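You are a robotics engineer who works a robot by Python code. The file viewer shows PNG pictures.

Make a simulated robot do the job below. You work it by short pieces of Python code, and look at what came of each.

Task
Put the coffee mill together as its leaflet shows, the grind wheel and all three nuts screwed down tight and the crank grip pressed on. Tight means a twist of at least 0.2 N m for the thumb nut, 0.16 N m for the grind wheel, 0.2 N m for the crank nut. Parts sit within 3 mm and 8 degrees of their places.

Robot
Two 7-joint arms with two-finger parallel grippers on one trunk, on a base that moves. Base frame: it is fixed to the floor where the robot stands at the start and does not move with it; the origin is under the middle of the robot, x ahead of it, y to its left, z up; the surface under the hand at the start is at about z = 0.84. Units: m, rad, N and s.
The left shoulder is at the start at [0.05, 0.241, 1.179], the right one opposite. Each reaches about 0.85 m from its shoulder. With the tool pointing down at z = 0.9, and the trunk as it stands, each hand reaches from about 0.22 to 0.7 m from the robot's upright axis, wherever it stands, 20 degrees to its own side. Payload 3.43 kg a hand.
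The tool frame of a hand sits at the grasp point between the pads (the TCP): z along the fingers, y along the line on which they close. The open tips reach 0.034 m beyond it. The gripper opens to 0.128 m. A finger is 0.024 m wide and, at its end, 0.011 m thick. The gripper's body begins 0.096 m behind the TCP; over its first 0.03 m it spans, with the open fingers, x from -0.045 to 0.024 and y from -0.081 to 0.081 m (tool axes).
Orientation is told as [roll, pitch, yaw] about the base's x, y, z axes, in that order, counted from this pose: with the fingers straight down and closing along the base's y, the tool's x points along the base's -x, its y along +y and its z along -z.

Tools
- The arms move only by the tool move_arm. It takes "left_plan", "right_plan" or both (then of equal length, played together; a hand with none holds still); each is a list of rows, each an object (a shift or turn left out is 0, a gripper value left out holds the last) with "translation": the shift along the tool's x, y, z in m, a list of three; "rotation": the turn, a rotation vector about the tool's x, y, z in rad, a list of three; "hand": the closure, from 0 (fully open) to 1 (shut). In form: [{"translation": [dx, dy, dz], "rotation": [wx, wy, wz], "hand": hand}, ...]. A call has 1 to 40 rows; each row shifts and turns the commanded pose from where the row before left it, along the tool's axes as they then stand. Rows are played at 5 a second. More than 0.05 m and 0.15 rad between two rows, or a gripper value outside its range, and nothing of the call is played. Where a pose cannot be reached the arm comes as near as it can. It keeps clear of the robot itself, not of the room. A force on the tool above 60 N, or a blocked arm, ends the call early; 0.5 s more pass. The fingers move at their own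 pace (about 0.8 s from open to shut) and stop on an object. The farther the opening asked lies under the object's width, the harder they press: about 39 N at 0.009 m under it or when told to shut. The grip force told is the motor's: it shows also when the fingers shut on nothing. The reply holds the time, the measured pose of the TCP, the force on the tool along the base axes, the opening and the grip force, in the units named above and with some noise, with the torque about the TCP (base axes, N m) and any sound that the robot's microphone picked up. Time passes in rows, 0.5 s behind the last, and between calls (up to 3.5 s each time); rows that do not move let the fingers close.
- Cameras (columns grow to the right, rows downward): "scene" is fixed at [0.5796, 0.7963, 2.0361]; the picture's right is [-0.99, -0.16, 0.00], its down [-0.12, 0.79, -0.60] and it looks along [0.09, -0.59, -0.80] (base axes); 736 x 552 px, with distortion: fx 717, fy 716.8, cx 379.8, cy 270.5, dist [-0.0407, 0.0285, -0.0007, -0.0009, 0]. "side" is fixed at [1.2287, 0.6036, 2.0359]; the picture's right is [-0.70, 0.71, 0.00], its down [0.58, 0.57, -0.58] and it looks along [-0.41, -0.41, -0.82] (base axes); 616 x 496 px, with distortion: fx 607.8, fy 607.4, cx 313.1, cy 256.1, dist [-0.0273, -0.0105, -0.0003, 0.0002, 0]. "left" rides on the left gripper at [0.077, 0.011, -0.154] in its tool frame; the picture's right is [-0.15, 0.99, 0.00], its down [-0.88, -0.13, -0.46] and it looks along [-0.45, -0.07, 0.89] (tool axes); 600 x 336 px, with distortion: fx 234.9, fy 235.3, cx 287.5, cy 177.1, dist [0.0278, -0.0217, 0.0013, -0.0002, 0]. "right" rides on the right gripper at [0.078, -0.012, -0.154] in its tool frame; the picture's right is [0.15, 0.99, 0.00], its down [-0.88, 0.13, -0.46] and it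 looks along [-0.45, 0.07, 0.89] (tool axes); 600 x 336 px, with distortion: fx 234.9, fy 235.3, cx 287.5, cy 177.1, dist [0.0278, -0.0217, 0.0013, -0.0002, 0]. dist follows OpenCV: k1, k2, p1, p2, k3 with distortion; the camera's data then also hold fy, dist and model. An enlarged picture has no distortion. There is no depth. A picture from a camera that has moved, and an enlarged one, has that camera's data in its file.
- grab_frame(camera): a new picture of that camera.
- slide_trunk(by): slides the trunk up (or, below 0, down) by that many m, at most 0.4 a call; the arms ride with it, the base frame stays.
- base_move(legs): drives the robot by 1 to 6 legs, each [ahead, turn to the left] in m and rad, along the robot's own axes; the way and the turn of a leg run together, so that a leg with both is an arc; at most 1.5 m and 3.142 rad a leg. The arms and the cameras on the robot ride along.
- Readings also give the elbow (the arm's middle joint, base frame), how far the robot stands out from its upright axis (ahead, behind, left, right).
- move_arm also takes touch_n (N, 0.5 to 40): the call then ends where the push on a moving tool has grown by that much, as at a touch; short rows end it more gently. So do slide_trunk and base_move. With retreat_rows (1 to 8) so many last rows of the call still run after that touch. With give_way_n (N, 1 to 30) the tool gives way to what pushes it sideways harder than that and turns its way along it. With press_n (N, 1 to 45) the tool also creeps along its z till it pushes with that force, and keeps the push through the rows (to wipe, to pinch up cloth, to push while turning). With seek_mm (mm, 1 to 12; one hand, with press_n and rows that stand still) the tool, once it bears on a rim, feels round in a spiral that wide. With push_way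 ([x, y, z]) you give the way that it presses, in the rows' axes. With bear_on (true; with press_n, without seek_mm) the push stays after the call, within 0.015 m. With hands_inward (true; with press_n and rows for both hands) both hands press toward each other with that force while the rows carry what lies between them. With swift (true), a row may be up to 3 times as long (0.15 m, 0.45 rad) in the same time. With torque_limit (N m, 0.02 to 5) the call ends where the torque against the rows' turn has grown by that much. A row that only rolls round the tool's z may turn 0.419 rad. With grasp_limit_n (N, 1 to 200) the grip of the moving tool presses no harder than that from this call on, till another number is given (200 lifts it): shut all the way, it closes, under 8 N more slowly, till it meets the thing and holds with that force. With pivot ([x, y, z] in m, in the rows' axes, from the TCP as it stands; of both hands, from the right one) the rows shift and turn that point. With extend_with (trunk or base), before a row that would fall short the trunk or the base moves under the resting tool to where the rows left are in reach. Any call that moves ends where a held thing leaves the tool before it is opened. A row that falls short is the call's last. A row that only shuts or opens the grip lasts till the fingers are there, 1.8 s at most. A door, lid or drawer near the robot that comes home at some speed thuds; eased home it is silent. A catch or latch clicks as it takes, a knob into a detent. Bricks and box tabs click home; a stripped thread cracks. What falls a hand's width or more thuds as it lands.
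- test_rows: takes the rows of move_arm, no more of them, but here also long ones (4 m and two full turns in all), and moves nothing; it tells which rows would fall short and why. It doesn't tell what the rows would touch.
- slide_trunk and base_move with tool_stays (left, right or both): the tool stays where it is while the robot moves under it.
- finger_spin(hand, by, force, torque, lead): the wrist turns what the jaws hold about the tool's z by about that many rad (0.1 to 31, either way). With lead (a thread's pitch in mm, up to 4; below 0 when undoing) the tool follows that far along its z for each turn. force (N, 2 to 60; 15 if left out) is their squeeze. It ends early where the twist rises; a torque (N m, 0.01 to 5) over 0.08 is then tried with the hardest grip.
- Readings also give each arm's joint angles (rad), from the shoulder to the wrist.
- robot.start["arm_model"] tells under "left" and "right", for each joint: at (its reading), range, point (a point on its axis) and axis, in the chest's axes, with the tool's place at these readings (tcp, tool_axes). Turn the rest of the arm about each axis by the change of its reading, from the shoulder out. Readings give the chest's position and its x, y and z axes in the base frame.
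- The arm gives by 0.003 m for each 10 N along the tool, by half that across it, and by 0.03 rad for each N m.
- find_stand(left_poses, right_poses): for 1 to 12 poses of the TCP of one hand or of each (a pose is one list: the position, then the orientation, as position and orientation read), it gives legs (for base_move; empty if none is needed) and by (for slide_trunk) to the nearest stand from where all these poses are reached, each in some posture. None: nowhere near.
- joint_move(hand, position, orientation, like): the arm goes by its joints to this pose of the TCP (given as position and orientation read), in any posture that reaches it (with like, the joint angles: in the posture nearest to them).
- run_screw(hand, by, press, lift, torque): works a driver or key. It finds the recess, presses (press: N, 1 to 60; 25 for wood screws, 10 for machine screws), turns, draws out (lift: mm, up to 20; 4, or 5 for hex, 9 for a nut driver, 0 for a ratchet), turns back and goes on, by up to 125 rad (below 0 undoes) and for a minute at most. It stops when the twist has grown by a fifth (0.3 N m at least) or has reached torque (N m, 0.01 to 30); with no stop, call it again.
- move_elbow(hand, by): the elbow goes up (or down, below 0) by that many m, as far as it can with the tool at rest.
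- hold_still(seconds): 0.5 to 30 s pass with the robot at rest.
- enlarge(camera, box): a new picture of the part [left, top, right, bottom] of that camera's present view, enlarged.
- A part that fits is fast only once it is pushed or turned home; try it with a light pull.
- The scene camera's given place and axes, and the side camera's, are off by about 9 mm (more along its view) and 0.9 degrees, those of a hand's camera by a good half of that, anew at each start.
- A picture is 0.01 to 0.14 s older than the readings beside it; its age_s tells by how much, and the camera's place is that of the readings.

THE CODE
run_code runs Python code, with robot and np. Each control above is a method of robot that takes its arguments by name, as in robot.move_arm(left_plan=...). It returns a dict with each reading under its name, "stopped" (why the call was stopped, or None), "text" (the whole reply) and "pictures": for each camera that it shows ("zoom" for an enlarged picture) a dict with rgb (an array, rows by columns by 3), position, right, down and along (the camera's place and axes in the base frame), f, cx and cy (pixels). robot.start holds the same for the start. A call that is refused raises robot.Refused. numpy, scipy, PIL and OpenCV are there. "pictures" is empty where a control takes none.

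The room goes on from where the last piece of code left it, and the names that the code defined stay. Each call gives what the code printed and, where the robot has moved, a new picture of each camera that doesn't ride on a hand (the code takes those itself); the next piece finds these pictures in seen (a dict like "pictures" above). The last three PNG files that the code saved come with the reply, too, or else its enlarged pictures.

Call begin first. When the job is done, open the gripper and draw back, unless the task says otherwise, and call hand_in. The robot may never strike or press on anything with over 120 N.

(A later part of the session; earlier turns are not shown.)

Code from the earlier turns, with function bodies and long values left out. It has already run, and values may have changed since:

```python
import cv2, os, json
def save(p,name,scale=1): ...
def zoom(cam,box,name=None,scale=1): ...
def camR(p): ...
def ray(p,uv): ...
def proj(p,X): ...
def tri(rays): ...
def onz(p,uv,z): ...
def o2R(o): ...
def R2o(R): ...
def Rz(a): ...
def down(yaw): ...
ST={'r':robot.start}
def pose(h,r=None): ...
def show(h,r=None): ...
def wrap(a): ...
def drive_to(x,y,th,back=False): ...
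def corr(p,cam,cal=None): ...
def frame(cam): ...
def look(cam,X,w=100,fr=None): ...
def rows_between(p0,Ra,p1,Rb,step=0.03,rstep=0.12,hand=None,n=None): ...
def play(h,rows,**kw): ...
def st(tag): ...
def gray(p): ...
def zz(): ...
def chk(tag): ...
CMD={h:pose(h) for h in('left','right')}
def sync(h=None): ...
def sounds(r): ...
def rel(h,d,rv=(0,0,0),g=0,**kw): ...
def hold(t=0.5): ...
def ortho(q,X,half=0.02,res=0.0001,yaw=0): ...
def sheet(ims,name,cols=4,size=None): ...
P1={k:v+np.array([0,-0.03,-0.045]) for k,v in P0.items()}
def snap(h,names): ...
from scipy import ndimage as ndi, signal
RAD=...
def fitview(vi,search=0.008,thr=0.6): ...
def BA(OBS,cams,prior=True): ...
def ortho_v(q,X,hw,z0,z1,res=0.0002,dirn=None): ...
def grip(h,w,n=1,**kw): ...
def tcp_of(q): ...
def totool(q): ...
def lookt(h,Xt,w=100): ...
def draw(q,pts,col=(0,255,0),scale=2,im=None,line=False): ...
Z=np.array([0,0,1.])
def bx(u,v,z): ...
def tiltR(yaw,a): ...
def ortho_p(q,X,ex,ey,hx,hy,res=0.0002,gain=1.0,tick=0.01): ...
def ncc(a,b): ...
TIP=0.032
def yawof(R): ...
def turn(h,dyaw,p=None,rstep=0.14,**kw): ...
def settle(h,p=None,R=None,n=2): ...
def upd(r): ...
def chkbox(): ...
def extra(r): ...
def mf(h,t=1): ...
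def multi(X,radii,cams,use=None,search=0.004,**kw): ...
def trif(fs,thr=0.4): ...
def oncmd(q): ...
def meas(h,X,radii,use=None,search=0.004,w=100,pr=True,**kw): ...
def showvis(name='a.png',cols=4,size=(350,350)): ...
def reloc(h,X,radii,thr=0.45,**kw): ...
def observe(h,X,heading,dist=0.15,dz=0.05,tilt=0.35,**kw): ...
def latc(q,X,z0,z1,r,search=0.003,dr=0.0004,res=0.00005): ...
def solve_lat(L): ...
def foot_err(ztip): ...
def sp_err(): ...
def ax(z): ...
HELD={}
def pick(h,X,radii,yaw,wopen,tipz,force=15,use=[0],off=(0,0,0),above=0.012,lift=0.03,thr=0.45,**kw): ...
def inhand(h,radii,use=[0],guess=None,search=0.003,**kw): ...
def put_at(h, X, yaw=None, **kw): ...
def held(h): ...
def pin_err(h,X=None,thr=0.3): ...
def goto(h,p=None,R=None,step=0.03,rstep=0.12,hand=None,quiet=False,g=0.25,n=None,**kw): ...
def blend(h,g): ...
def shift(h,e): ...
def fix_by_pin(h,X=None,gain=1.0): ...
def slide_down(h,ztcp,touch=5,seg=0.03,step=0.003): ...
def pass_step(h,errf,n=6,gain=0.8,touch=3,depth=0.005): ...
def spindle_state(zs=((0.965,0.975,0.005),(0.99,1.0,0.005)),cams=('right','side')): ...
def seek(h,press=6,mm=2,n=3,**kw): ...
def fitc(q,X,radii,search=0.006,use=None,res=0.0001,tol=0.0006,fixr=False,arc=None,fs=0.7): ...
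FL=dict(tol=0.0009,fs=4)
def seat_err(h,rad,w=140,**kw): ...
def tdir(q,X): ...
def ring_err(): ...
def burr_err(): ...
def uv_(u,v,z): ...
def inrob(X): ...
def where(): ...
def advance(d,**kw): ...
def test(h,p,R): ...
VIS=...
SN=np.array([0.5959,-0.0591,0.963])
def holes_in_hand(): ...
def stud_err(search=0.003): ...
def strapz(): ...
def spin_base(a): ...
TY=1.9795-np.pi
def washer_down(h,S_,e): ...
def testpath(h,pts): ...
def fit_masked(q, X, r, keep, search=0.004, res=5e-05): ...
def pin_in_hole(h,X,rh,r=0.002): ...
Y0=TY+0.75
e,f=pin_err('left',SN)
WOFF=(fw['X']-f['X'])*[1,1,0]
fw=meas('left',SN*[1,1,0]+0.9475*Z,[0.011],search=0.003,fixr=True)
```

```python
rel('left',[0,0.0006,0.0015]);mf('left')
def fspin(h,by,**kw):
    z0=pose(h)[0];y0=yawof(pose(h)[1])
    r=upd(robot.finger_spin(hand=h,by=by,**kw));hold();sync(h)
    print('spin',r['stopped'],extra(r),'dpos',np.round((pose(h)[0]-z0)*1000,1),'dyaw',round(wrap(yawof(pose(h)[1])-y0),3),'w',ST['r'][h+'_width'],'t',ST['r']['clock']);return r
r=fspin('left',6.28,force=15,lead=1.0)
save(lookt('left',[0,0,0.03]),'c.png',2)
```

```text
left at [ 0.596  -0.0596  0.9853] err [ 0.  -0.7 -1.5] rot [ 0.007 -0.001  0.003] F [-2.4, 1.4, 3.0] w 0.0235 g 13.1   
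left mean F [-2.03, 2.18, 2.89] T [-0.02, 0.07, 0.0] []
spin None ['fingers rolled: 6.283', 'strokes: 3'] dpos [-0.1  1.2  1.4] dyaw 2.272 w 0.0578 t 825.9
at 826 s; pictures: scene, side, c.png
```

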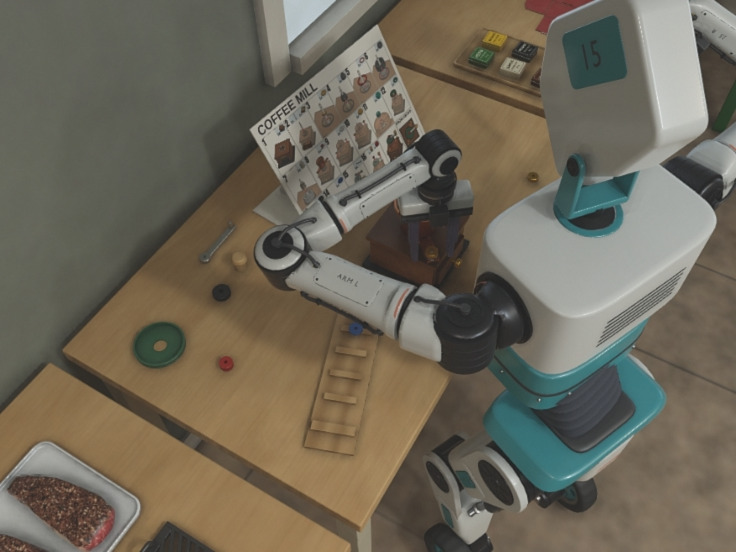

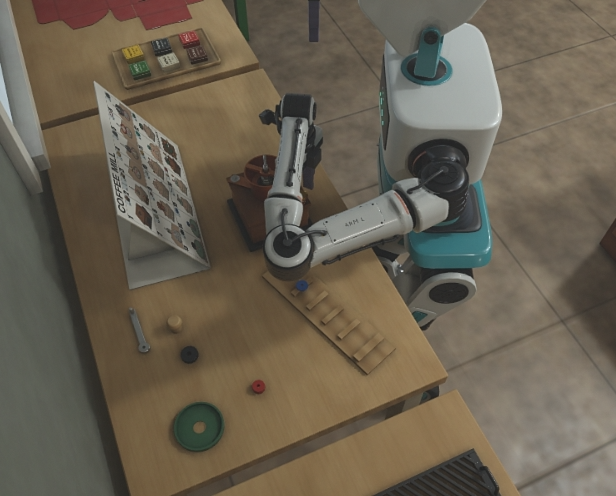

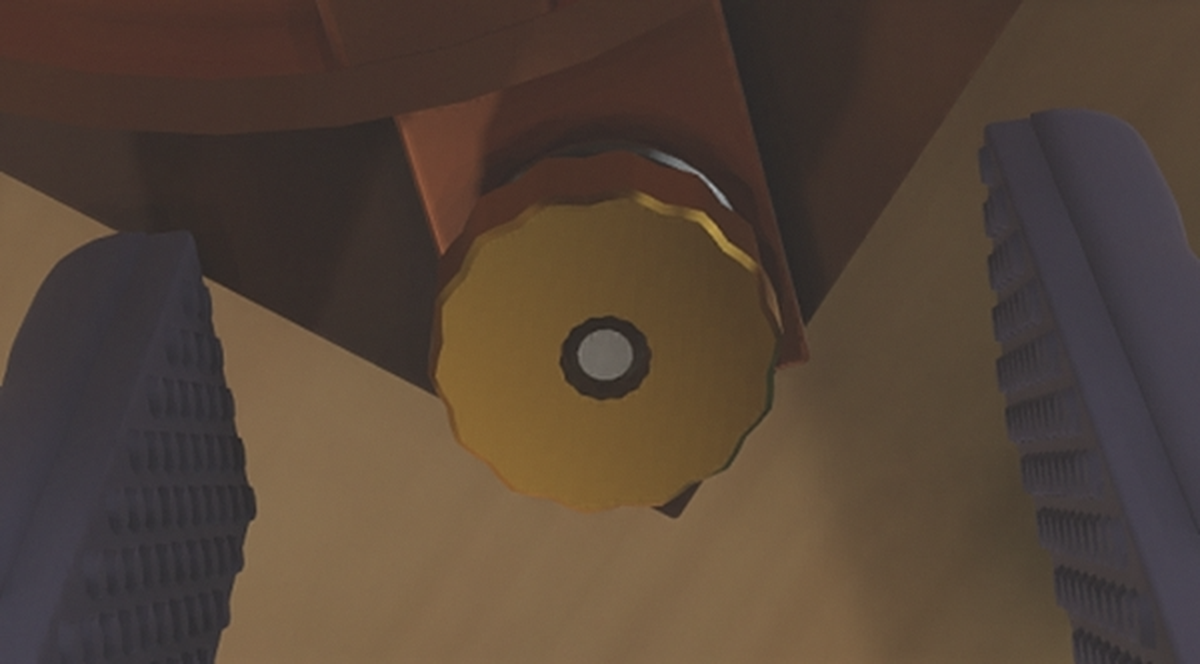

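```python
def twist(h,ang,lead=0.001,rate=0.2,**kw):
    n=int(np.ceil(abs(ang)/rate));p0,Ra=CMD[h];y0=yawof(pose(h)[1])
    rows=[{'translation':[0,0,lead*ang/n/(2*np.pi)],'rotation':[0,0,ang/n]}]*n
    r=play(h,rows,**kw)
    if r['stopped']:
        a=-wrap(yawof(pose(h)[1])-yawof(Ra))
    else: a=ang
    CMD[h]=(p0+Ra@[0,0,lead*a/(2*np.pi)],Ra@Rz(a));blend(h,0);return r,a
def centre_on(h,X,radii,use=[0],tol=0.0006,n=4,**kw):
    for i in range(n):
        f=meas(h,X,radii,use=use,search=0.003,pr=False,**kw);e=(CMD[h][0]-f['X'])*[1,1,0];print('  tcp-part',np.round(e*1000,2)[:2],np.round(f['r']*1000,2),round(f['good'],2))
        if np.linalg.norm(e)<tol or f['good']<0.4: break
        rel(h,-0.8*e,quiet=True);hold()
    return f
def run_down(h,wopen,stroke=1.6,nmax=20,force=15,tl=0.09,lead=0.001):
    tot=0
    for i in range(nmax):
        grip(h,0,grasp_limit_n=force);r0=hold(0.5);F=np.array(r0[h+'_mean force'])
        r,a=twist(h,stroke,lead,torque_limit=tl);tot+=a
        print(i,'w',r0[h+'_width'],'F',F,'turned',round(a,2),'T',r[h+'_torque'],'F',r[h+'_contact_force'],(r['stopped'] or '')[:110],extra(r) or '')
        if r['stopped']: return tot,True
        grip(h,wopen)
        lat=F*[1,1,0]
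        goto(h,CMD[h][0]+(lat*0.0001 if np.linalg.norm(lat)>1.5 else 0),CMD[h][1]@Rz(-a),rstep=0.14,g=0,quiet=True)
    return tot,False
rel('left',[0,0,0.07],step=0.01,g=0.4);grip('left',0.033)
turn('left',TY+0.8-yawof(CMD['left'][1]),SN*[1,1,0]+1.05*Z)
goto('left',SN*[1,1,0]+1.005*Z,down(TY+0.8),g=0.4,step=0.01)
VIS.clear();NT=SN*[1,1,0]+0.9636*Z
centre_on('left',NT,RAD['nutL'])
r=goto('left',CMD['left'][0]*[1,1,0]+(0.9636+0.0222)*Z,g=0,step=0.002,touch_n=3);hold()
centre_on('left',NT,RAD['nutL'])
tot,st=run_down('left',0.032,nmax=6);print(tot,st)
save(lookt('left',[0,0,0.03]),'c.png',2);VIS.clear()
```

```text
left at [ 0.597  -0.0565  1.0547] err [ 1.1  1.9 -2. ] rot [0.001 0.    0.001] F [-0.1, -0.1, -0.5] w 0.0578 g 0.1   
left at [ 0.5936 -0.0567  1.0522] err [-2.3  2.4  2.2] rot [ 0.001 -0.001  1.093] F [0.2, -0.4, -0.2] w 0.0337 g 0.0   ['left hand out of reach, approached as far as the arm can: row 1 (row 1: joint 6, 7 at its end (1 is at the shoulder); short by 0.002 m and 0.122 rad)']
left at [ 0.5935 -0.0567  1.0523] err [-2.4  2.4 47.3] rot [ 0.    -0.001  1.093] F [-0.2, 0.2, 0.0] w 0.0337 g 0.1   ['left hand out of reach, approached as far as the arm can: row 1 (row 1: joint 6, 7 at its end (1 is at the shoulder); short by 0.005 m and 0.105 rad)']
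  tcp-part [-1.93  1.9 ] [3.26] 1.0
  tcp-part [-1.75  0.96] [3.26] 1.0
  tcp-part [-0.76  1.13] [3.26] 1.0
  tcp-part [-0.75  1.11] [3.26] 1.0
left at [ 0.5959 -0.0574  1.0302] err [-1.7  3.4 44.4] rot [-0.003  0.001  0.017] F [-0.1, 0.2, -0.1] w 0.0337 g 0.1   ['left hand out of reach, approached as far as the arm can: row 13 (row 13: joint 6, 7 at its end (1 is at the shoulder); short by 0.004 m and 0.017 rad)']
  tcp-part [-0.55  1.23] [3.27] 1.0
  tcp-part [-0.35  0.21] [3.26] 1.0
0 w 0.0 F [-0.03 -0.42 -0.15] turned 1.6 T [0.01, -0.01, 0.02] F [0.2, 0.1, 0.1]  ['left hand out of reach, approached as far as the arm can: row 1 (row 1: joint 6, 7 at its end (1 is at the shoulder); short by 0.0 m and 0.192 rad)']
1 w 0.0 F [-0.14 -0.33 -0.21] turned 1.6 T [-0.01, -0.03, -0.03] F [-0.1, 0.1, 0.7]  
2 w 0.0001 F [ 0.02 -0.44 -0.28] turned 1.6 T [-0.01, 0.01, -0.02] F [0.2, 0.2, 0.3]  
3 w 0.0001 F [-0.04 -0.23 -0.15] turned 1.6 T [-0.03, 0.0, 0.0] F [0.8, -0.4, 0.5]  
4 w 0.0 F [-0.03  0.34 -0.02] turned 1.6 T [-0.03, -0.02, 0.01] F [-0.8, 0.1, -0.5]  
5 w 0.0001 F [ 0.12  0.28 -0.25] turned 1.6 T [0.0, -0.06, 0.0] F [1.3, 0.1, -0.3]  
9.6 False
at 891 s; pictures: scene, side, c.png
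```

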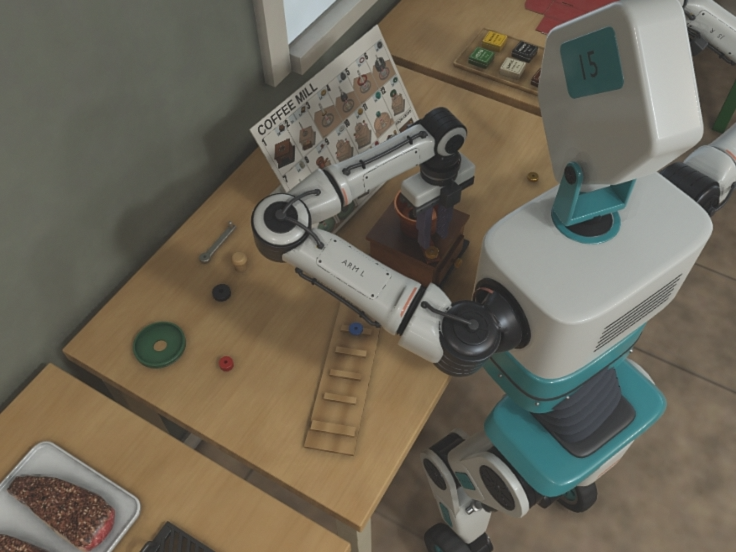

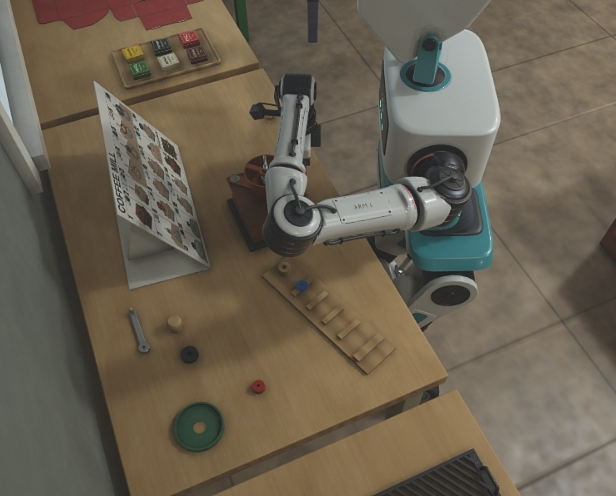

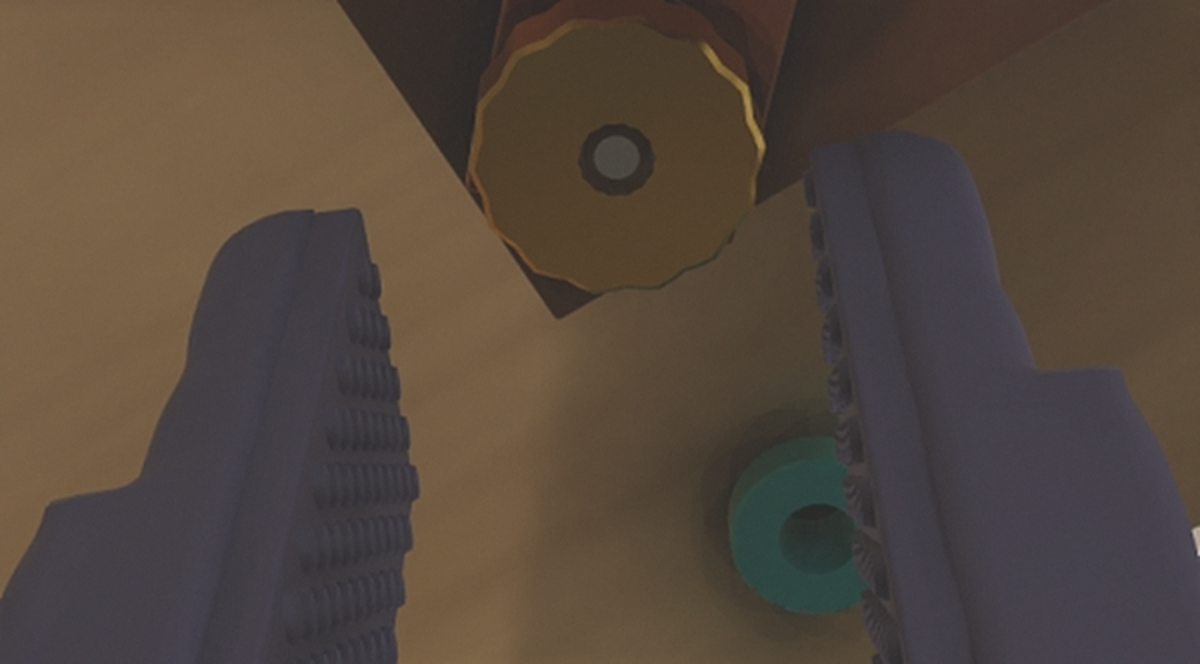

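```python
import inspect
hold();sync();show('left');show('right');print(ST['r'].keys())
print([ (k,ST['r'][k]) for k in ST['r'] if 'joint' in k])
print(yawof(CMD['left'][1]))
print([j['range'] for j in robot.start['arm_model']['left']['joints']] if 'joints' in robot.start['arm_model']['left'] else robot.start['arm_model']['left'])
q=frame('left');save(q,'l.png',2)
```

```text
left p [ 0.5969 -0.0577  1.0302] o [0.002 0.001 2.345] F [0.3, 0.8, 0.1] T [0.0, 0.0, 0.01] w 0.032 g 0.2 stop None
right p [ 0.2444 -0.3691  1.1199] o [ 0.004  0.003 -0.806] F [-0.7, 0.8, 0.3] T [0.0, -0.04, -0.02] w 0.128 g 0.1 stop None
dict_keys(['stopped', 'text', 'clock', 'left_position', 'left_orientation', 'left_contact_force', 'left_mean force', 'left_torque', 'left_width', 'left_finger_force', 'left_joint angles', 'left_elbow', 'right_position', 'right_orientation', 'right_contact_force', 'right_mean force', 'right_torque', 'right_width', 'right_finger_force', 'right_joint angles', 'right_elbow', 'trunk travel left (down, up)', 'robot x, y, heading', 'stands out', 'chest position', 'chest axes', 'pictures'])
[('left_joint angles', [1.813, 0.492, -1.445, 2.105, 1.88, -1.663, -1.492]), ('right_joint angles', [2.974, 1.412, -2.375, 2.042, -1.122, 2.007, -2.491])]
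2.345
{'at': [2.08602, 0.68766, -1.50395, 1.98776, 2.10277, -1.75528, 1.36397], 'range': [[-1.15192, 2.96706], [-0.40143, 2.56563], [-2.56563, 2.56563], [0.03491, 2.51327], [-2.86234, 2.86234], [-2.00713, 2.00713], [-3.00197, 3.00197]], 'point': [[0.05, 0.1767, 0.0], [0.05, 0.2411, 0.0], [0.1125, 0.3002, 0.0354], [0.2688, 0.4225, 0.1254], [0.3047, 0.3355, 0.1531], [0.3458, 0.1392, 0.1907], [0.3457, 0.1392, 0.1357]], 'axis': [[0.0, -1.0, 0.0], [-0.4927, 0.0, 0.8702], [-0.6725, -0.6347, -0.3807], [0.5285, -0.0516, -0.8474], [-0.2015, 0.962, -0.1842], [-0.9788, -0.2049, 0.0007], [0.0006, 0.0009, 1.0]], 'slides': [False, False, False, False, False, False, False], 'tcp': [0.3456, 0.139, -0.0453], 'tool_axes': [[-1.0, 0.0005, 0.0006], [0.0005, 1.0, -0.0009], [-0.0006, -0.0009, -1.0]]}
at 891 s; pictures: scene, side, l.png
```

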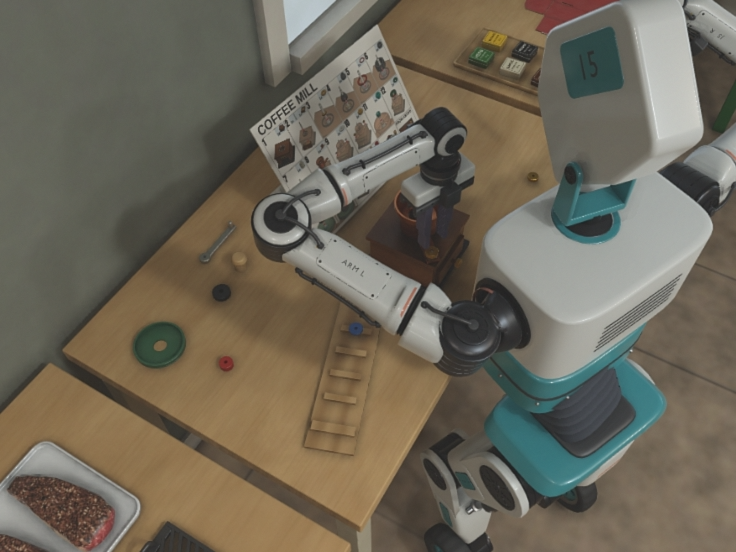

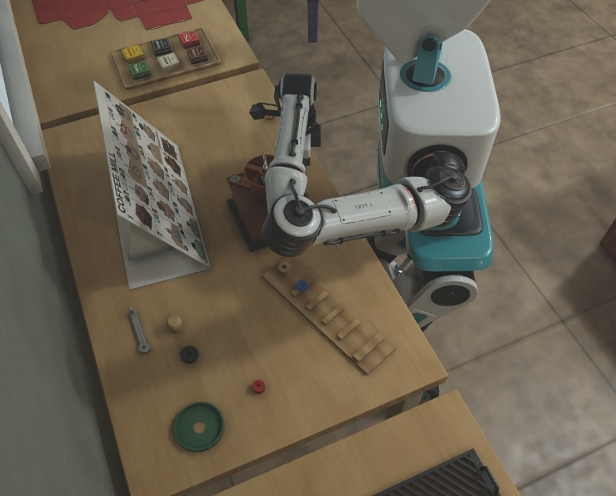

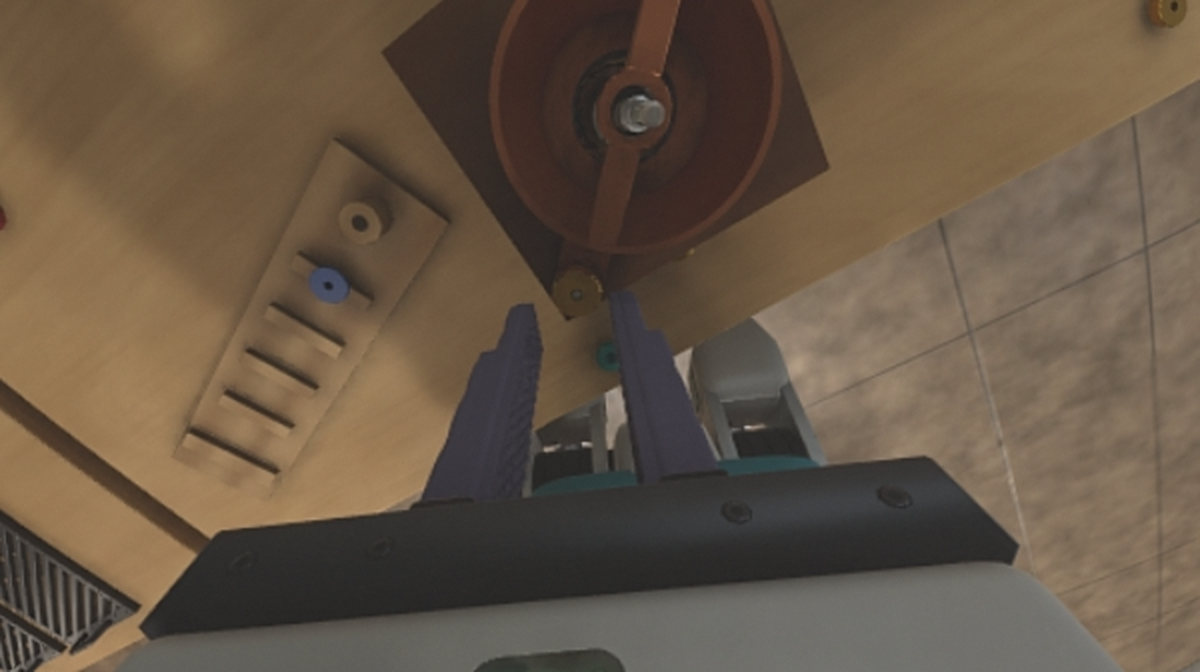

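```python
print(RAD, FL, HELD)
h='left'
N0=np.array([SN[0],SN[1],0.9636])
grip(h,0.034)
turn(h,1.98-yawof(CMD[h][1]),p=[SN[0],SN[1],N0[2]+TIP+0.012]);hold()
VIS.clear()
f=centre_on(h,N0,RAD['nutL'],**FL)
showvis()
print(ST['r']['left_joint angles'])
```

```text
{'blue': [0.0033, 0.014], 'w1': [0.0035, 0.011], 'w2': [0.0035, 0.011], 'brass': [0.0053, 0.012], 'redring': [0.021, 0.029], 'teal': [0.0053, 0.011], 'bearing': [0.0053, 0.01], 'nutR': [0.0031, 0.012], 'cone': [0.0056, 0.01], 'ringburr': [0.0198, 0.0283], 'rednut': [0.0032, 0.013], 'nutL': [0.0032, 0.0125], 'wheel': [0.0052, 0.019], 'worm': [0.0053, 0.0095], 'lid': [0.0125], 'hopper': [0.0081, 0.0125], 'crankhub': [0.0033, 0.011]} {'tol': 0.0009, 'fs': 4} {'left': array([-0.0006,  0.0001,  0.0222]), 'right': array([-0.0008, -0.0005,  0.016 ])}
left at [ 0.5956 -0.0599  1.0094] err [-0.3 -0.8  1.8] rot [0.001 0.002 0.   ] F [-0.5, 0.0, 0.3] w 0.0341 g 0.0   
  tcp-part [-0.36 -0.15] [3.24] 1.0
[1.728, 0.485, -1.457, 2.129, 1.791, -1.655, -1.836]
at 894 s; pictures: scene, side, a.png
```

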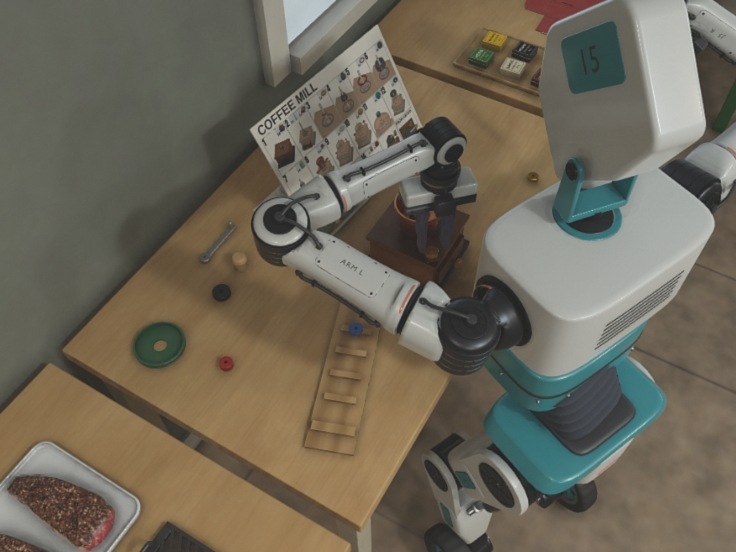

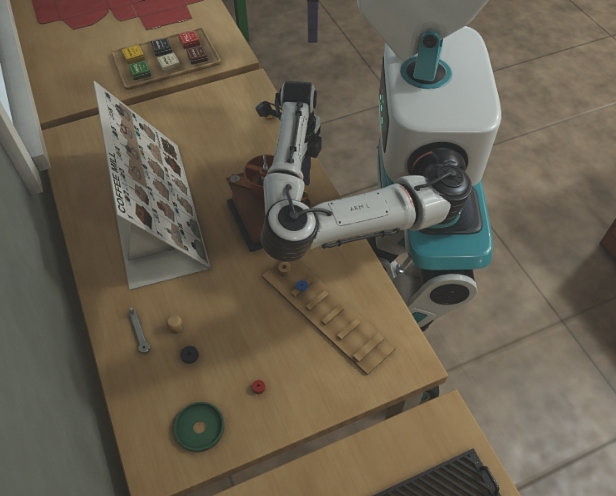

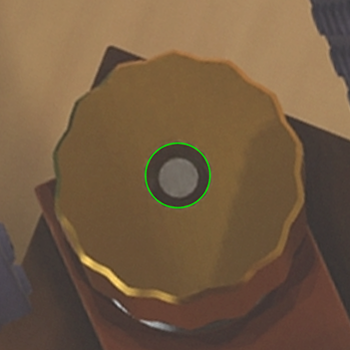

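```python
def run_down(h,wopen,stroke=1.6,nmax=20,force=15,tl=0.09,lead=0.001,wexp=0.0235):
    tot=0
    for i in range(nmax):
        grip(h,0,grasp_limit_n=force);r0=hold(0.5);F=np.array(r0[h+'_mean force'])
        if abs(r0[h+'_width']-wexp)>0.003: print('unexpected width',r0[h+'_width']);return tot,None
        r,a=twist(h,stroke,lead,torque_limit=tl);tot+=a
        print(i,'w',r0[h+'_width'],'F',F,'turned',round(a,2),'z',r[h+'_position'][2],'T',r[h+'_torque'],'F',r[h+'_contact_force'],(r['stopped'] or '')[:110],extra(r) or '')
        if r['stopped']: return tot,True
        grip(h,wopen)
        lat=F*[1,1,0]
        r=goto(h,CMD[h][0]+(lat*0.0001 if np.linalg.norm(lat)>1.5 else 0),CMD[h][1]@Rz(-a),rstep=0.14,g=0,quiet=True)
        if r['stopped']: return tot,None
    return tot,False
r=goto(h,[*CMD[h][0][:2],N0[2]+0.0228],step=0.003,touch_n=3,g=0);hold()
assert not r['stopped']
f=centre_on(h,N0,RAD['nutL'],**FL)
r=turn(h,0.8,g=0);hold();print(yawof(CMD[h][1]))
assert not r['stopped']
print(run_down(h,0.033,nmax=4))
f=meas(h,N0-[0,0,0.001],RAD['nutL'],use=[0],**FL);showvis()
```

```text
left at [ 0.5954 -0.0591  0.9881] err [-0.4  0.2  1.7] rot [0.001 0.001 0.   ] F [-0.3, -0.4, 0.7] w 0.0341 g 0.1   
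  tcp-part [-0.17 -0.72] [3.26] 1.0
left at [ 0.5959 -0.059   0.9866] err [0.1 0.3 0.2] rot [ 0.002 -0.006  0.005] F [0.3, 0.0, 0.4] w 0.0341 g 0.0   
2.780000187500038
0 w 0.0244 F [ 0.26  0.5  -0.05] turned 1.6 z 0.9869 T [0.0, 0.0, -0.02] F [0.9, 0.5, 0.2]  
1 w 0.0237 F [-0.09  2.98  0.48] turned 1.6 z 0.9875 T [0.04, 0.0, 0.05] F [2.0, 2.6, 3.3]  
2 w 0.0234 F [0.14 0.05 0.09] turned 1.6 z 0.986 T [0.01, -0.03, 0.04] F [1.1, 3.4, -1.1]  
3 w 0.0237 F [-0.08  2.67  0.11] turned 1.6 z 0.987 T [0.02, 0.03, 0.04] F [0.4, 0.9, 0.5]  
(6.4, False)
  meas [ 0.5967 -0.0591  0.9626] d [ 0.77 -0.02] r [3.25] 1.0
at 929 s; pictures: scene, side, a.png
```

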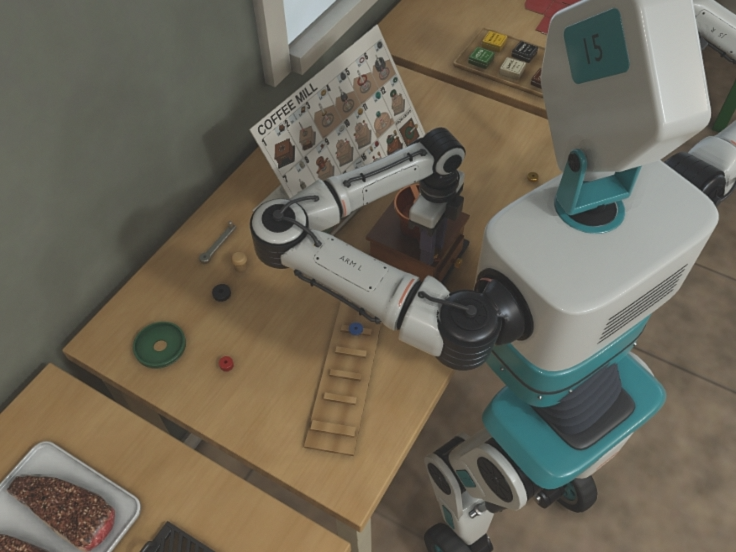

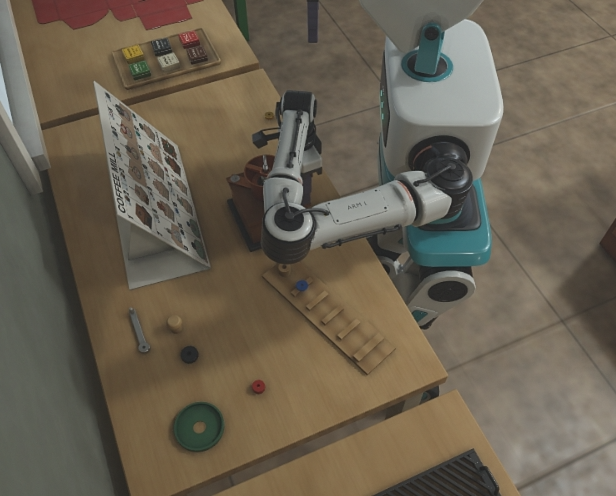

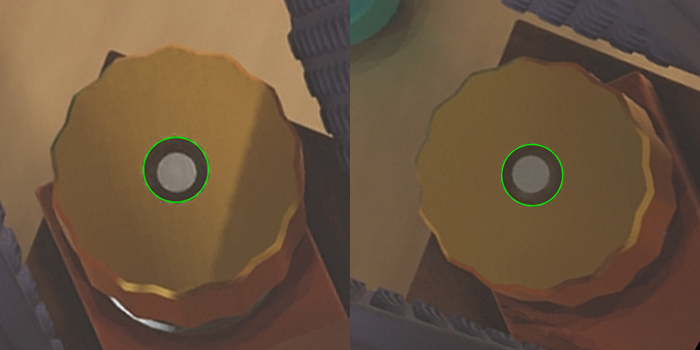

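```python
print(CMD[h][0])
print(run_down(h,0.033,nmax=18))
print(CMD[h][0]);show(h)
q=look(h,N0-[0,0,0.004],100);save(q,'l.png')
```

```text
[ 0.5958 -0.0587  0.9854]
0 w 0.0235 F [-0.02  0.15  0.12] turned 1.6 z 0.9875 T [0.03, 0.06, 0.02] F [2.7, 1.9, -0.4]  
1 w 0.0233 F [-0.42  2.86 -0.02] turned 1.6 z 0.9874 T [0.05, 0.02, 0.04] F [1.8, 2.4, 1.8]  
2 w 0.0236 F [-0.05  0.39  0.22] turned 1.6 z 0.9862 T [-0.02, 0.0, 0.05] F [0.2, -0.1, 0.2]  
3 w 0.0234 F [-0.1   2.64 -0.05] turned 0.57 z 0.9867 T [-0.01, -0.01, -0.02] F [0.3, 0.2, -0.5] stopped in row 4 (left hand): the torque grew by the amount asked; the commanded pose is now the measured one 
(5.373000187500038, True)
[ 0.5958 -0.0584  0.9845]
left p [ 0.5968 -0.0595  0.9867] o [-0.004 -0.001  2.207] F [0.3, 0.2, -0.5] T [-0.01, -0.01, -0.02] w 0.0233 g 12.8 stop stopped in row 4 (left hand): the torque grew by the amount asked; the commanded pose is now the measured one
at 953 s; pictures: scene, side, l.png
```

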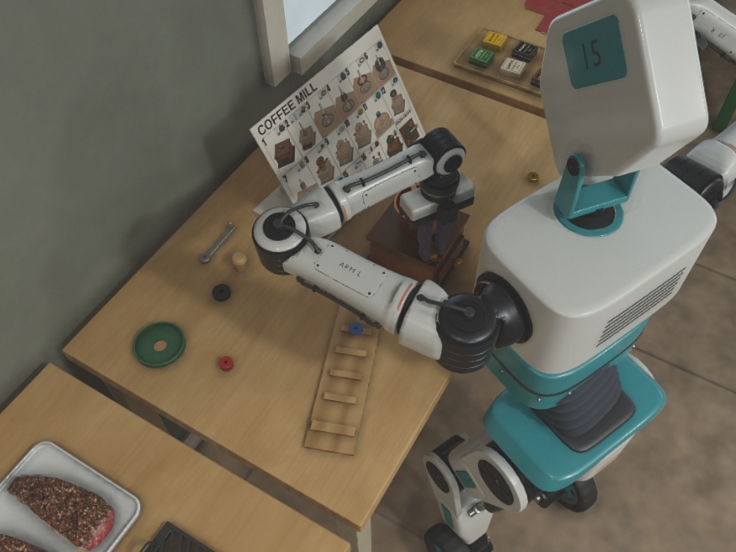

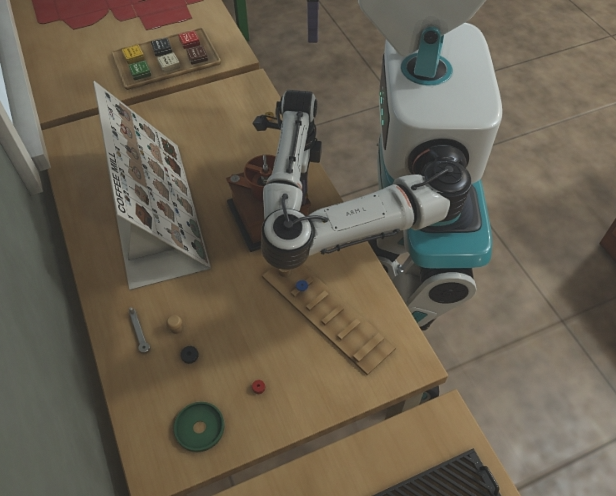

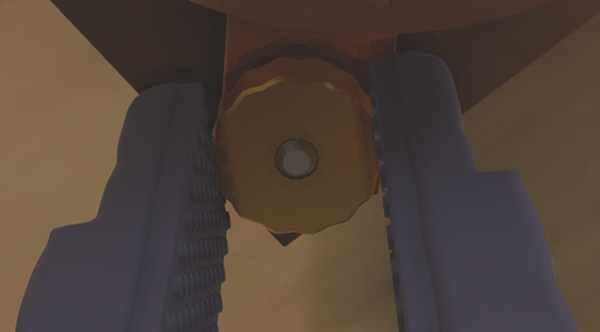

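```python
grip(h,0.033);hold()
ps=np.mean([ (hold(),pose(h)[0])[1] for i in range(3)],0);print(ps)
CMD[h]=(np.array([*CMD[h][0][:2],ps[2]]),CMD[h][1])
goto(h,[*CMD[h][0][:2],0.984],down(2.78),g=0);hold()
VIS.clear();f=centre_on(h,N0-[0,0,0.002],RAD['nutL'],**FL)
print(run_down(h,0.033,nmax=14,tl=0.13,force=20))
print(CMD[h][0]);show(h)
q=look(h,N0-[0,0,0.004],100);save(q,'l.png')
```

```text
[ 0.5968 -0.0596  0.9867]
left at [ 0.5965 -0.059   0.9842] err [ 0.7 -0.6  0.2] rot [ 0.006 -0.002 -0.003] F [-0.2, -0.6, 0.7] w 0.0337 g 0.0   
  tcp-part [0.04 0.26] [3.02] 0.94
0 w 0.0246 F [ 0.41 -2.7  -0.08] turned 0.5 z 0.9841 T [-0.02, 0.02, 0.0] F [0.2, -0.2, 0.9] stopped in row 3 (left hand): the torque grew by the amount asked; the commanded pose is now the measured one 
(0.49899999999999967, True)
[ 0.5958 -0.0584  0.9839]
left p [ 0.5964 -0.0589  0.9841] o [-0.004 -0.001  2.281] F [0.2, -0.2, 0.9] T [-0.02, 0.02, 0.0] w 0.0245 g 16.5 stop stopped in row 3 (left hand): the torque grew by the amount asked; the commanded pose is now the measured one
at 961 s; pictures: scene, side, l.png
```

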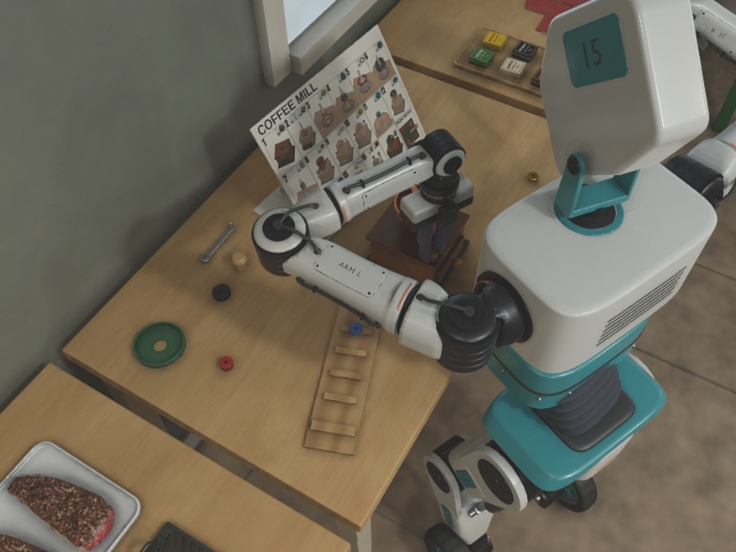

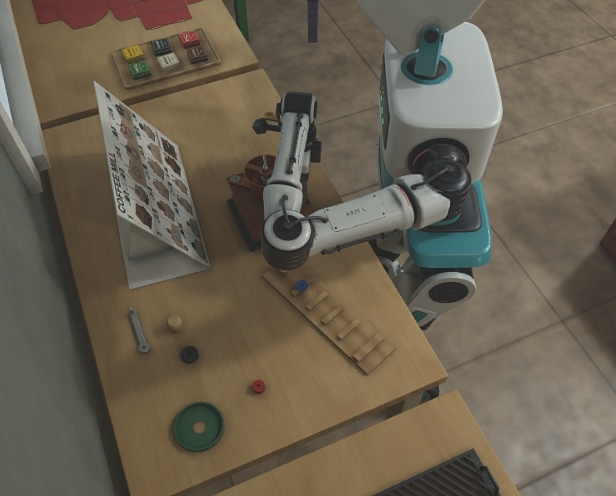

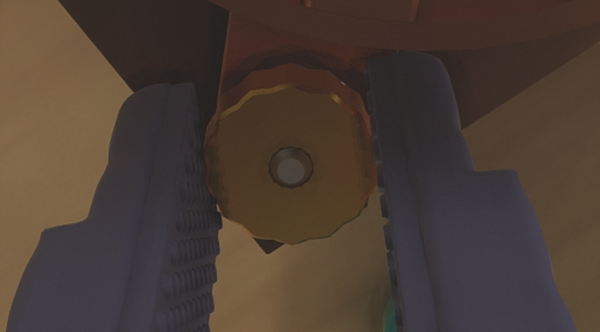

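```python
for i in range(8):
    r,a=twist(h,0.04,0.001,rate=0.02)
    print(i,round(r['left_orientation'][2],3),'T',r['left_torque'],'F',r['left_contact_force'],r['left_width'],r['left_finger_force'],extra(r))
    if abs(r['left_torque'][2])>0.15: break
```

```text
0 2.248 T [0.01, -0.03, 0.12] F [-0.3, 0.5, 0.0] 0.0244 18.8 []
1 2.207 T [-0.02, 0.0, 0.14] F [-0.2, 0.1, -0.7] 0.0244 19.0 []
2 2.168 T [-0.01, 0.0, 0.19] F [-0.8, 0.2, 0.6] 0.0244 19.2 []
at 963 s; pictures: scene, side
```

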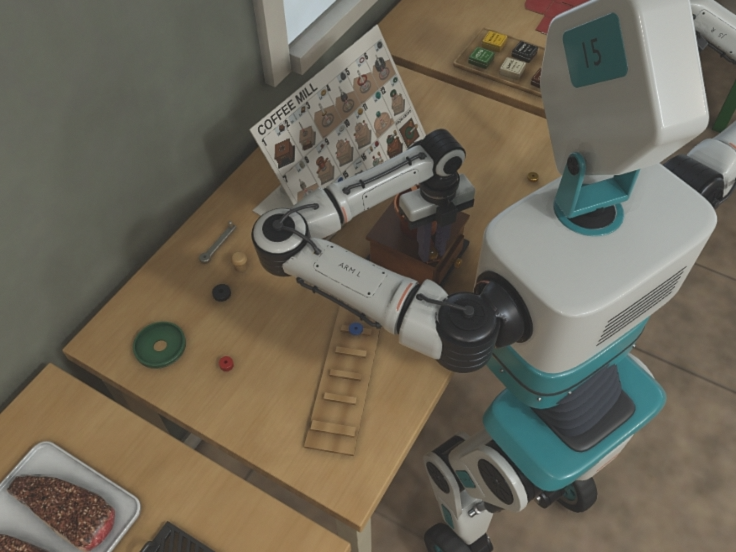

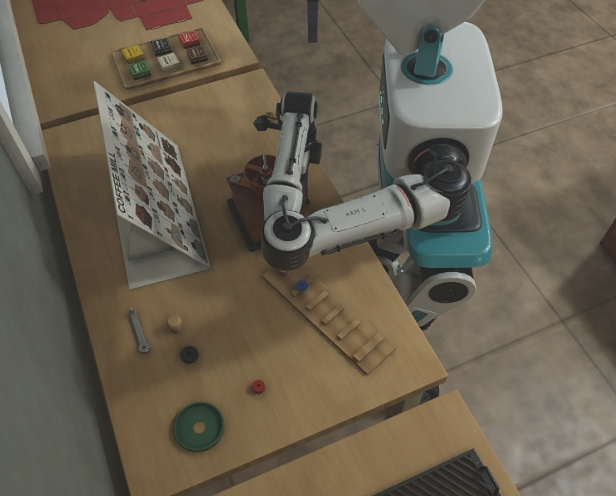

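```python
def boxshot():
    return look('side',bx(0.07,0.07,0.85) if False else ax(0.87),110), look('scene',ax(0.87),150)
def imshift(a,b):
    A=cv2.cvtColor(np.asarray(a['rgb']).astype(np.uint8),cv2.COLOR_RGB2GRAY).astype(np.float32);B=cv2.cvtColor(np.asarray(b['rgb']).astype(np.uint8),cv2.COLOR_RGB2GRAY).astype(np.float32)
    return np.abs(cv2.GaussianBlur(A,(0,0),2)-cv2.GaussianBlur(B,(0,0),2))
def tq(h,n=3):
    return np.mean([hold(0.5)[h+'_torque'] for i in range(n)],0)
b0=boxshot()
print('T now',tq(h))
grip(h,0,grasp_limit_n=35);hold();print('T after grip',tq(h),ST['r']['left_finger_force'],ST['r']['left_width'])
for i in range(8):
    r,a=twist(h,0.03,0.001,rate=0.015)
    T=tq(h,2)
    print(i,round(r['left_orientation'][2],3),'T',r['left_torque'],T,'F',r['left_contact_force'],r['left_width'],r['left_finger_force'],extra(r))
    if T[2]>0.27: break
b1=boxshot()
ims=[b0[0]['rgb'],b1[0]['rgb'],np.clip(imshift(b0[0],b1[0])*8,0,255)[...,None].repeat(3,2),b0[1]['rgb'],b1[1]['rgb'],np.clip(imshift(b0[1],b1[1])*8,0,255)[...,None].repeat(3,2)]
sheet([np.asarray(i).astype(np.uint8) for i in ims],'a.png',3,size=(480,380))
```

```text
T now [0.0033 0.0067 0.0467]
T after grip [ 0.0167 -0.0167  0.0433] 30.3 0.0242
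0 2.143 T [0.0, 0.04, 0.17] [-0.015  0.025  0.08 ] F [-1.1, -0.1, -2.6] 0.0242 30.4 []
1 2.114 T [-0.01, -0.02, 0.12] [-0.02  -0.005  0.065] F [-1.4, 1.0, -3.2] 0.0239 30.3 []
2 2.085 T [0.02, 0.0, 0.17] [-0.005  0.005  0.065] F [-1.4, 0.7, -0.6] 0.0239 30.6 []
3 2.055 T [0.0, -0.02, 0.16] [-0.01  -0.015  0.085] F [-0.3, 0.7, -0.2] 0.0239 29.7 []
4 2.022 T [0.0, 0.0, 0.1] [-0.025 -0.01   0.045] F [0.2, 0.0, 0.3] 0.0239 30.2 []
5 1.989 T [0.0, 0.0, 0.17] [-0.015 -0.005  0.04 ] F [-0.7, 0.7, -0.1] 0.0239 30.8 []
6 1.962 T [0.02, -0.03, 0.18] [-0.01  0.01  0.08] F [-3.3, 0.7, -1.5] 0.0239 30.1 []
7 1.934 T [-0.01, -0.04, 0.19] [ 0.02 -0.02  0.08] F [-2.8, 0.4, -0.3] 0.0239 29.9 []
at 980 s; pictures: scene, side, a.png
```

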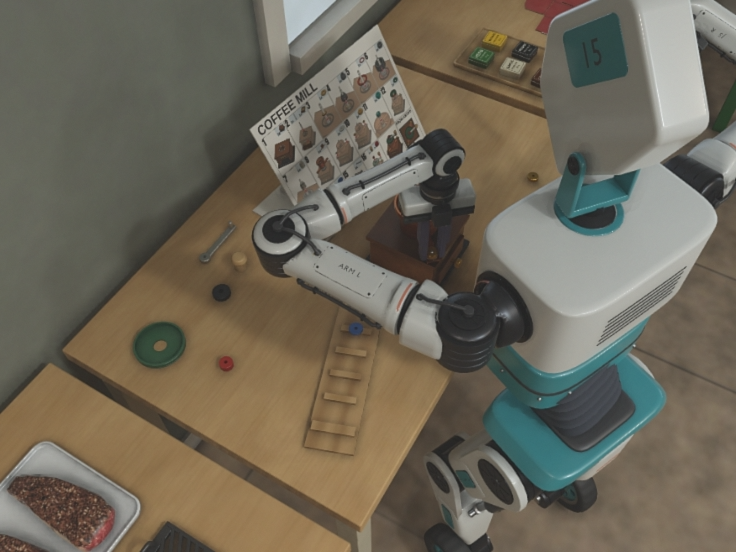

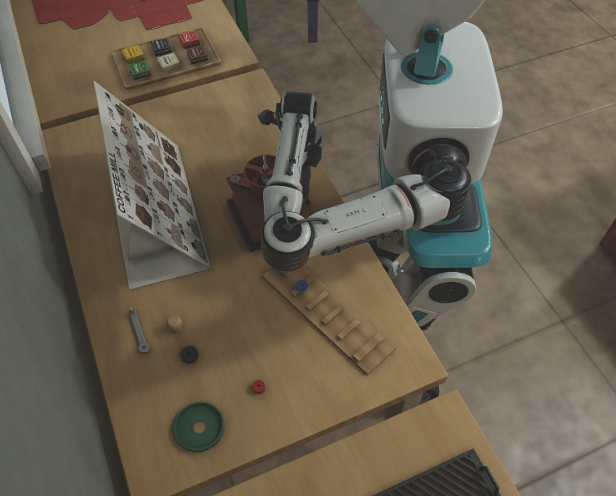

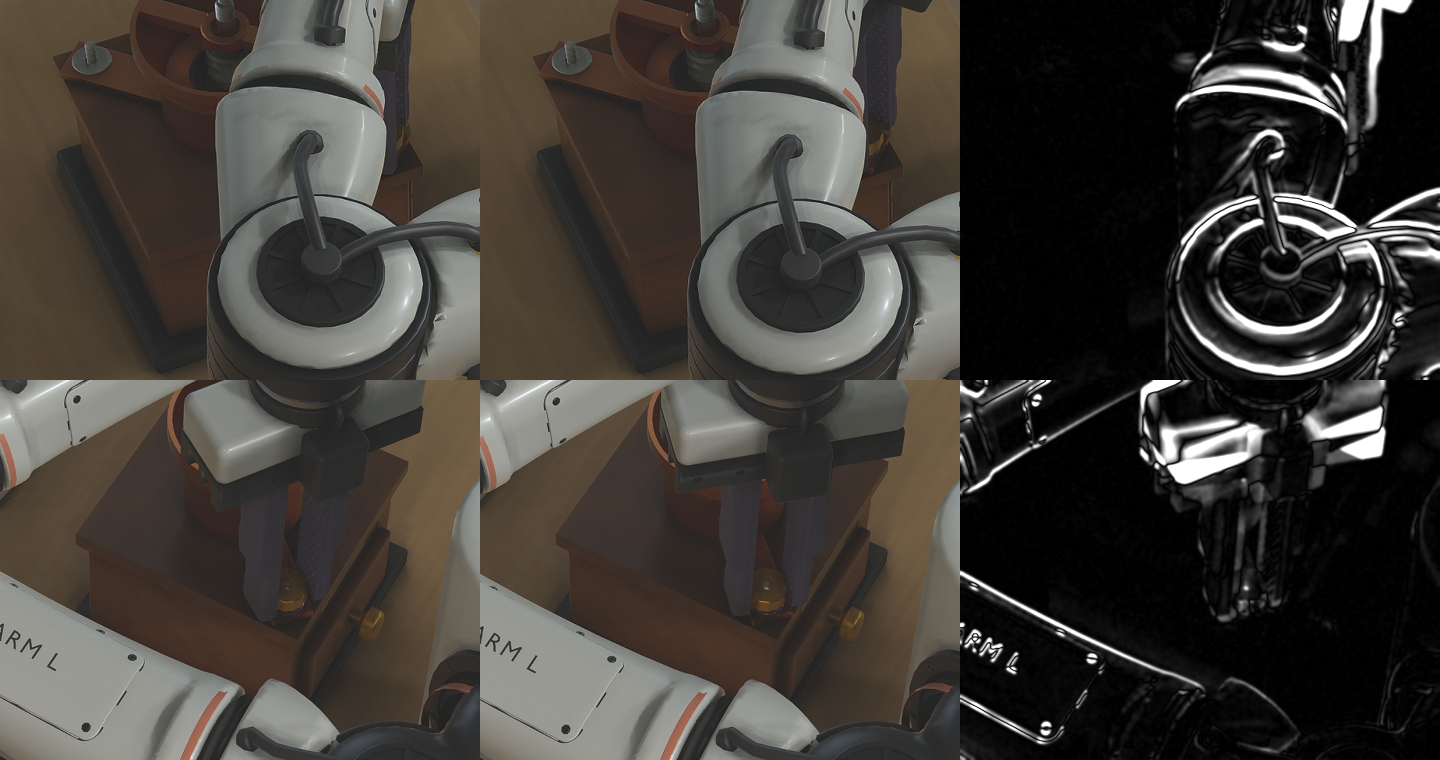

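```python
def flute(h,X,radii,r0,r1,nf=None,**kw):
    f=meas(h,X,radii,use=[0],search=0.003,pr=False,**FL);q=f['q']
    im=ortho(q,f['X'],r1+0.002,0.00005).astype(np.float32);n=(im.shape[0]-1)//2
    L=np.log(cv2.GaussianBlur(im,(0,0),2)+12)
    th=np.linspace(0,2*np.pi,720,endpoint=False);rr=np.arange(r0,r1,0.00005)
    px=n+np.outer(rr,np.cos(th))/0.00005;py=n-np.outer(rr,np.sin(th))/0.00005
    P=np.stack([ndi.map_coordinates(L[...,j],[py,px],order=1) for j in range(3)],2)
    G=np.sqrt((np.gradient(P,axis=0)**2).sum(2));rad=rr[G.argmax(0)]
    dev=np.clip(rad-ndi.median_filter(rad,90,mode='wrap'),-0.0005,0.0005)
    S=np.fft.rfft(dev);k=nf or 8+int(np.argmax(np.abs(S[8:30])))
    VIS.append(np.clip(cv2.resize(im,(400,400))*1.4,0,255).astype(np.uint8))
    ph=-np.angle(S[k])/k
    print('  flutes',k,'phase',round(ph,3),'amp',round(np.abs(S[k])/360*1000,2),'r',round(np.median(rad)*1000,2),'X',f['X']);return ph
VIS.clear()
NT=np.array([SN[0],SN[1],0.961])
grip(h,0.033);turn(h,2.4-yawof(CMD[h][1]),g=0);hold()
flute(h,NT,RAD['nutL'],0.011,0.0135)
grip(h,0,grasp_limit_n=200);hold();show(h)
r,a=twist(h,1.0,0.001,rate=0.05,torque_limit=0.32);print(a,r['stopped'],extra(r));show(h)
grip(h,0.033);hold();goto(h,None,down(2.4),g=0);hold()
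flute(h,NT,RAD['nutL'],0.011,0.0135)
showvis()
```

```text
left at [ 0.597  -0.059   0.9847] err [ 1.2 -0.6  0.8] rot [ 0.002 -0.005  0.007] F [-0.6, 0.2, -0.1] w 0.0329 g 0.0   
  flutes 14 phase -0.034 amp 0.24 r 12.65 X [ 0.5949 -0.0588  0.961 ]
left p [ 0.5967 -0.0593  0.9844] o [-0.004  0.002  2.403] F [-0.3, -0.5, 0.1] T [-0.02, 0.03, 0.0] w 0.0248 g 39.1 stop None
1.0 None []
left p [ 0.5965 -0.0589  0.9842] o [-0.003 -0.004  1.414] F [-0.1, -0.1, -0.3] T [-0.01, 0.03, 0.21] w 0.0232 g 39.0 stop None
left at [ 0.5965 -0.059   0.9841] err [ 0.7 -0.6  0.4] rot [ 0.004 -0.004  0.008] F [0.0, -1.1, 0.7] w 0.033 g 0.1   
  flutes 14 phase -0.206 amp 0.24 r 12.67 X [ 0.5955 -0.0589  0.961 ]
at 995 s; pictures: scene, side, a.png
```

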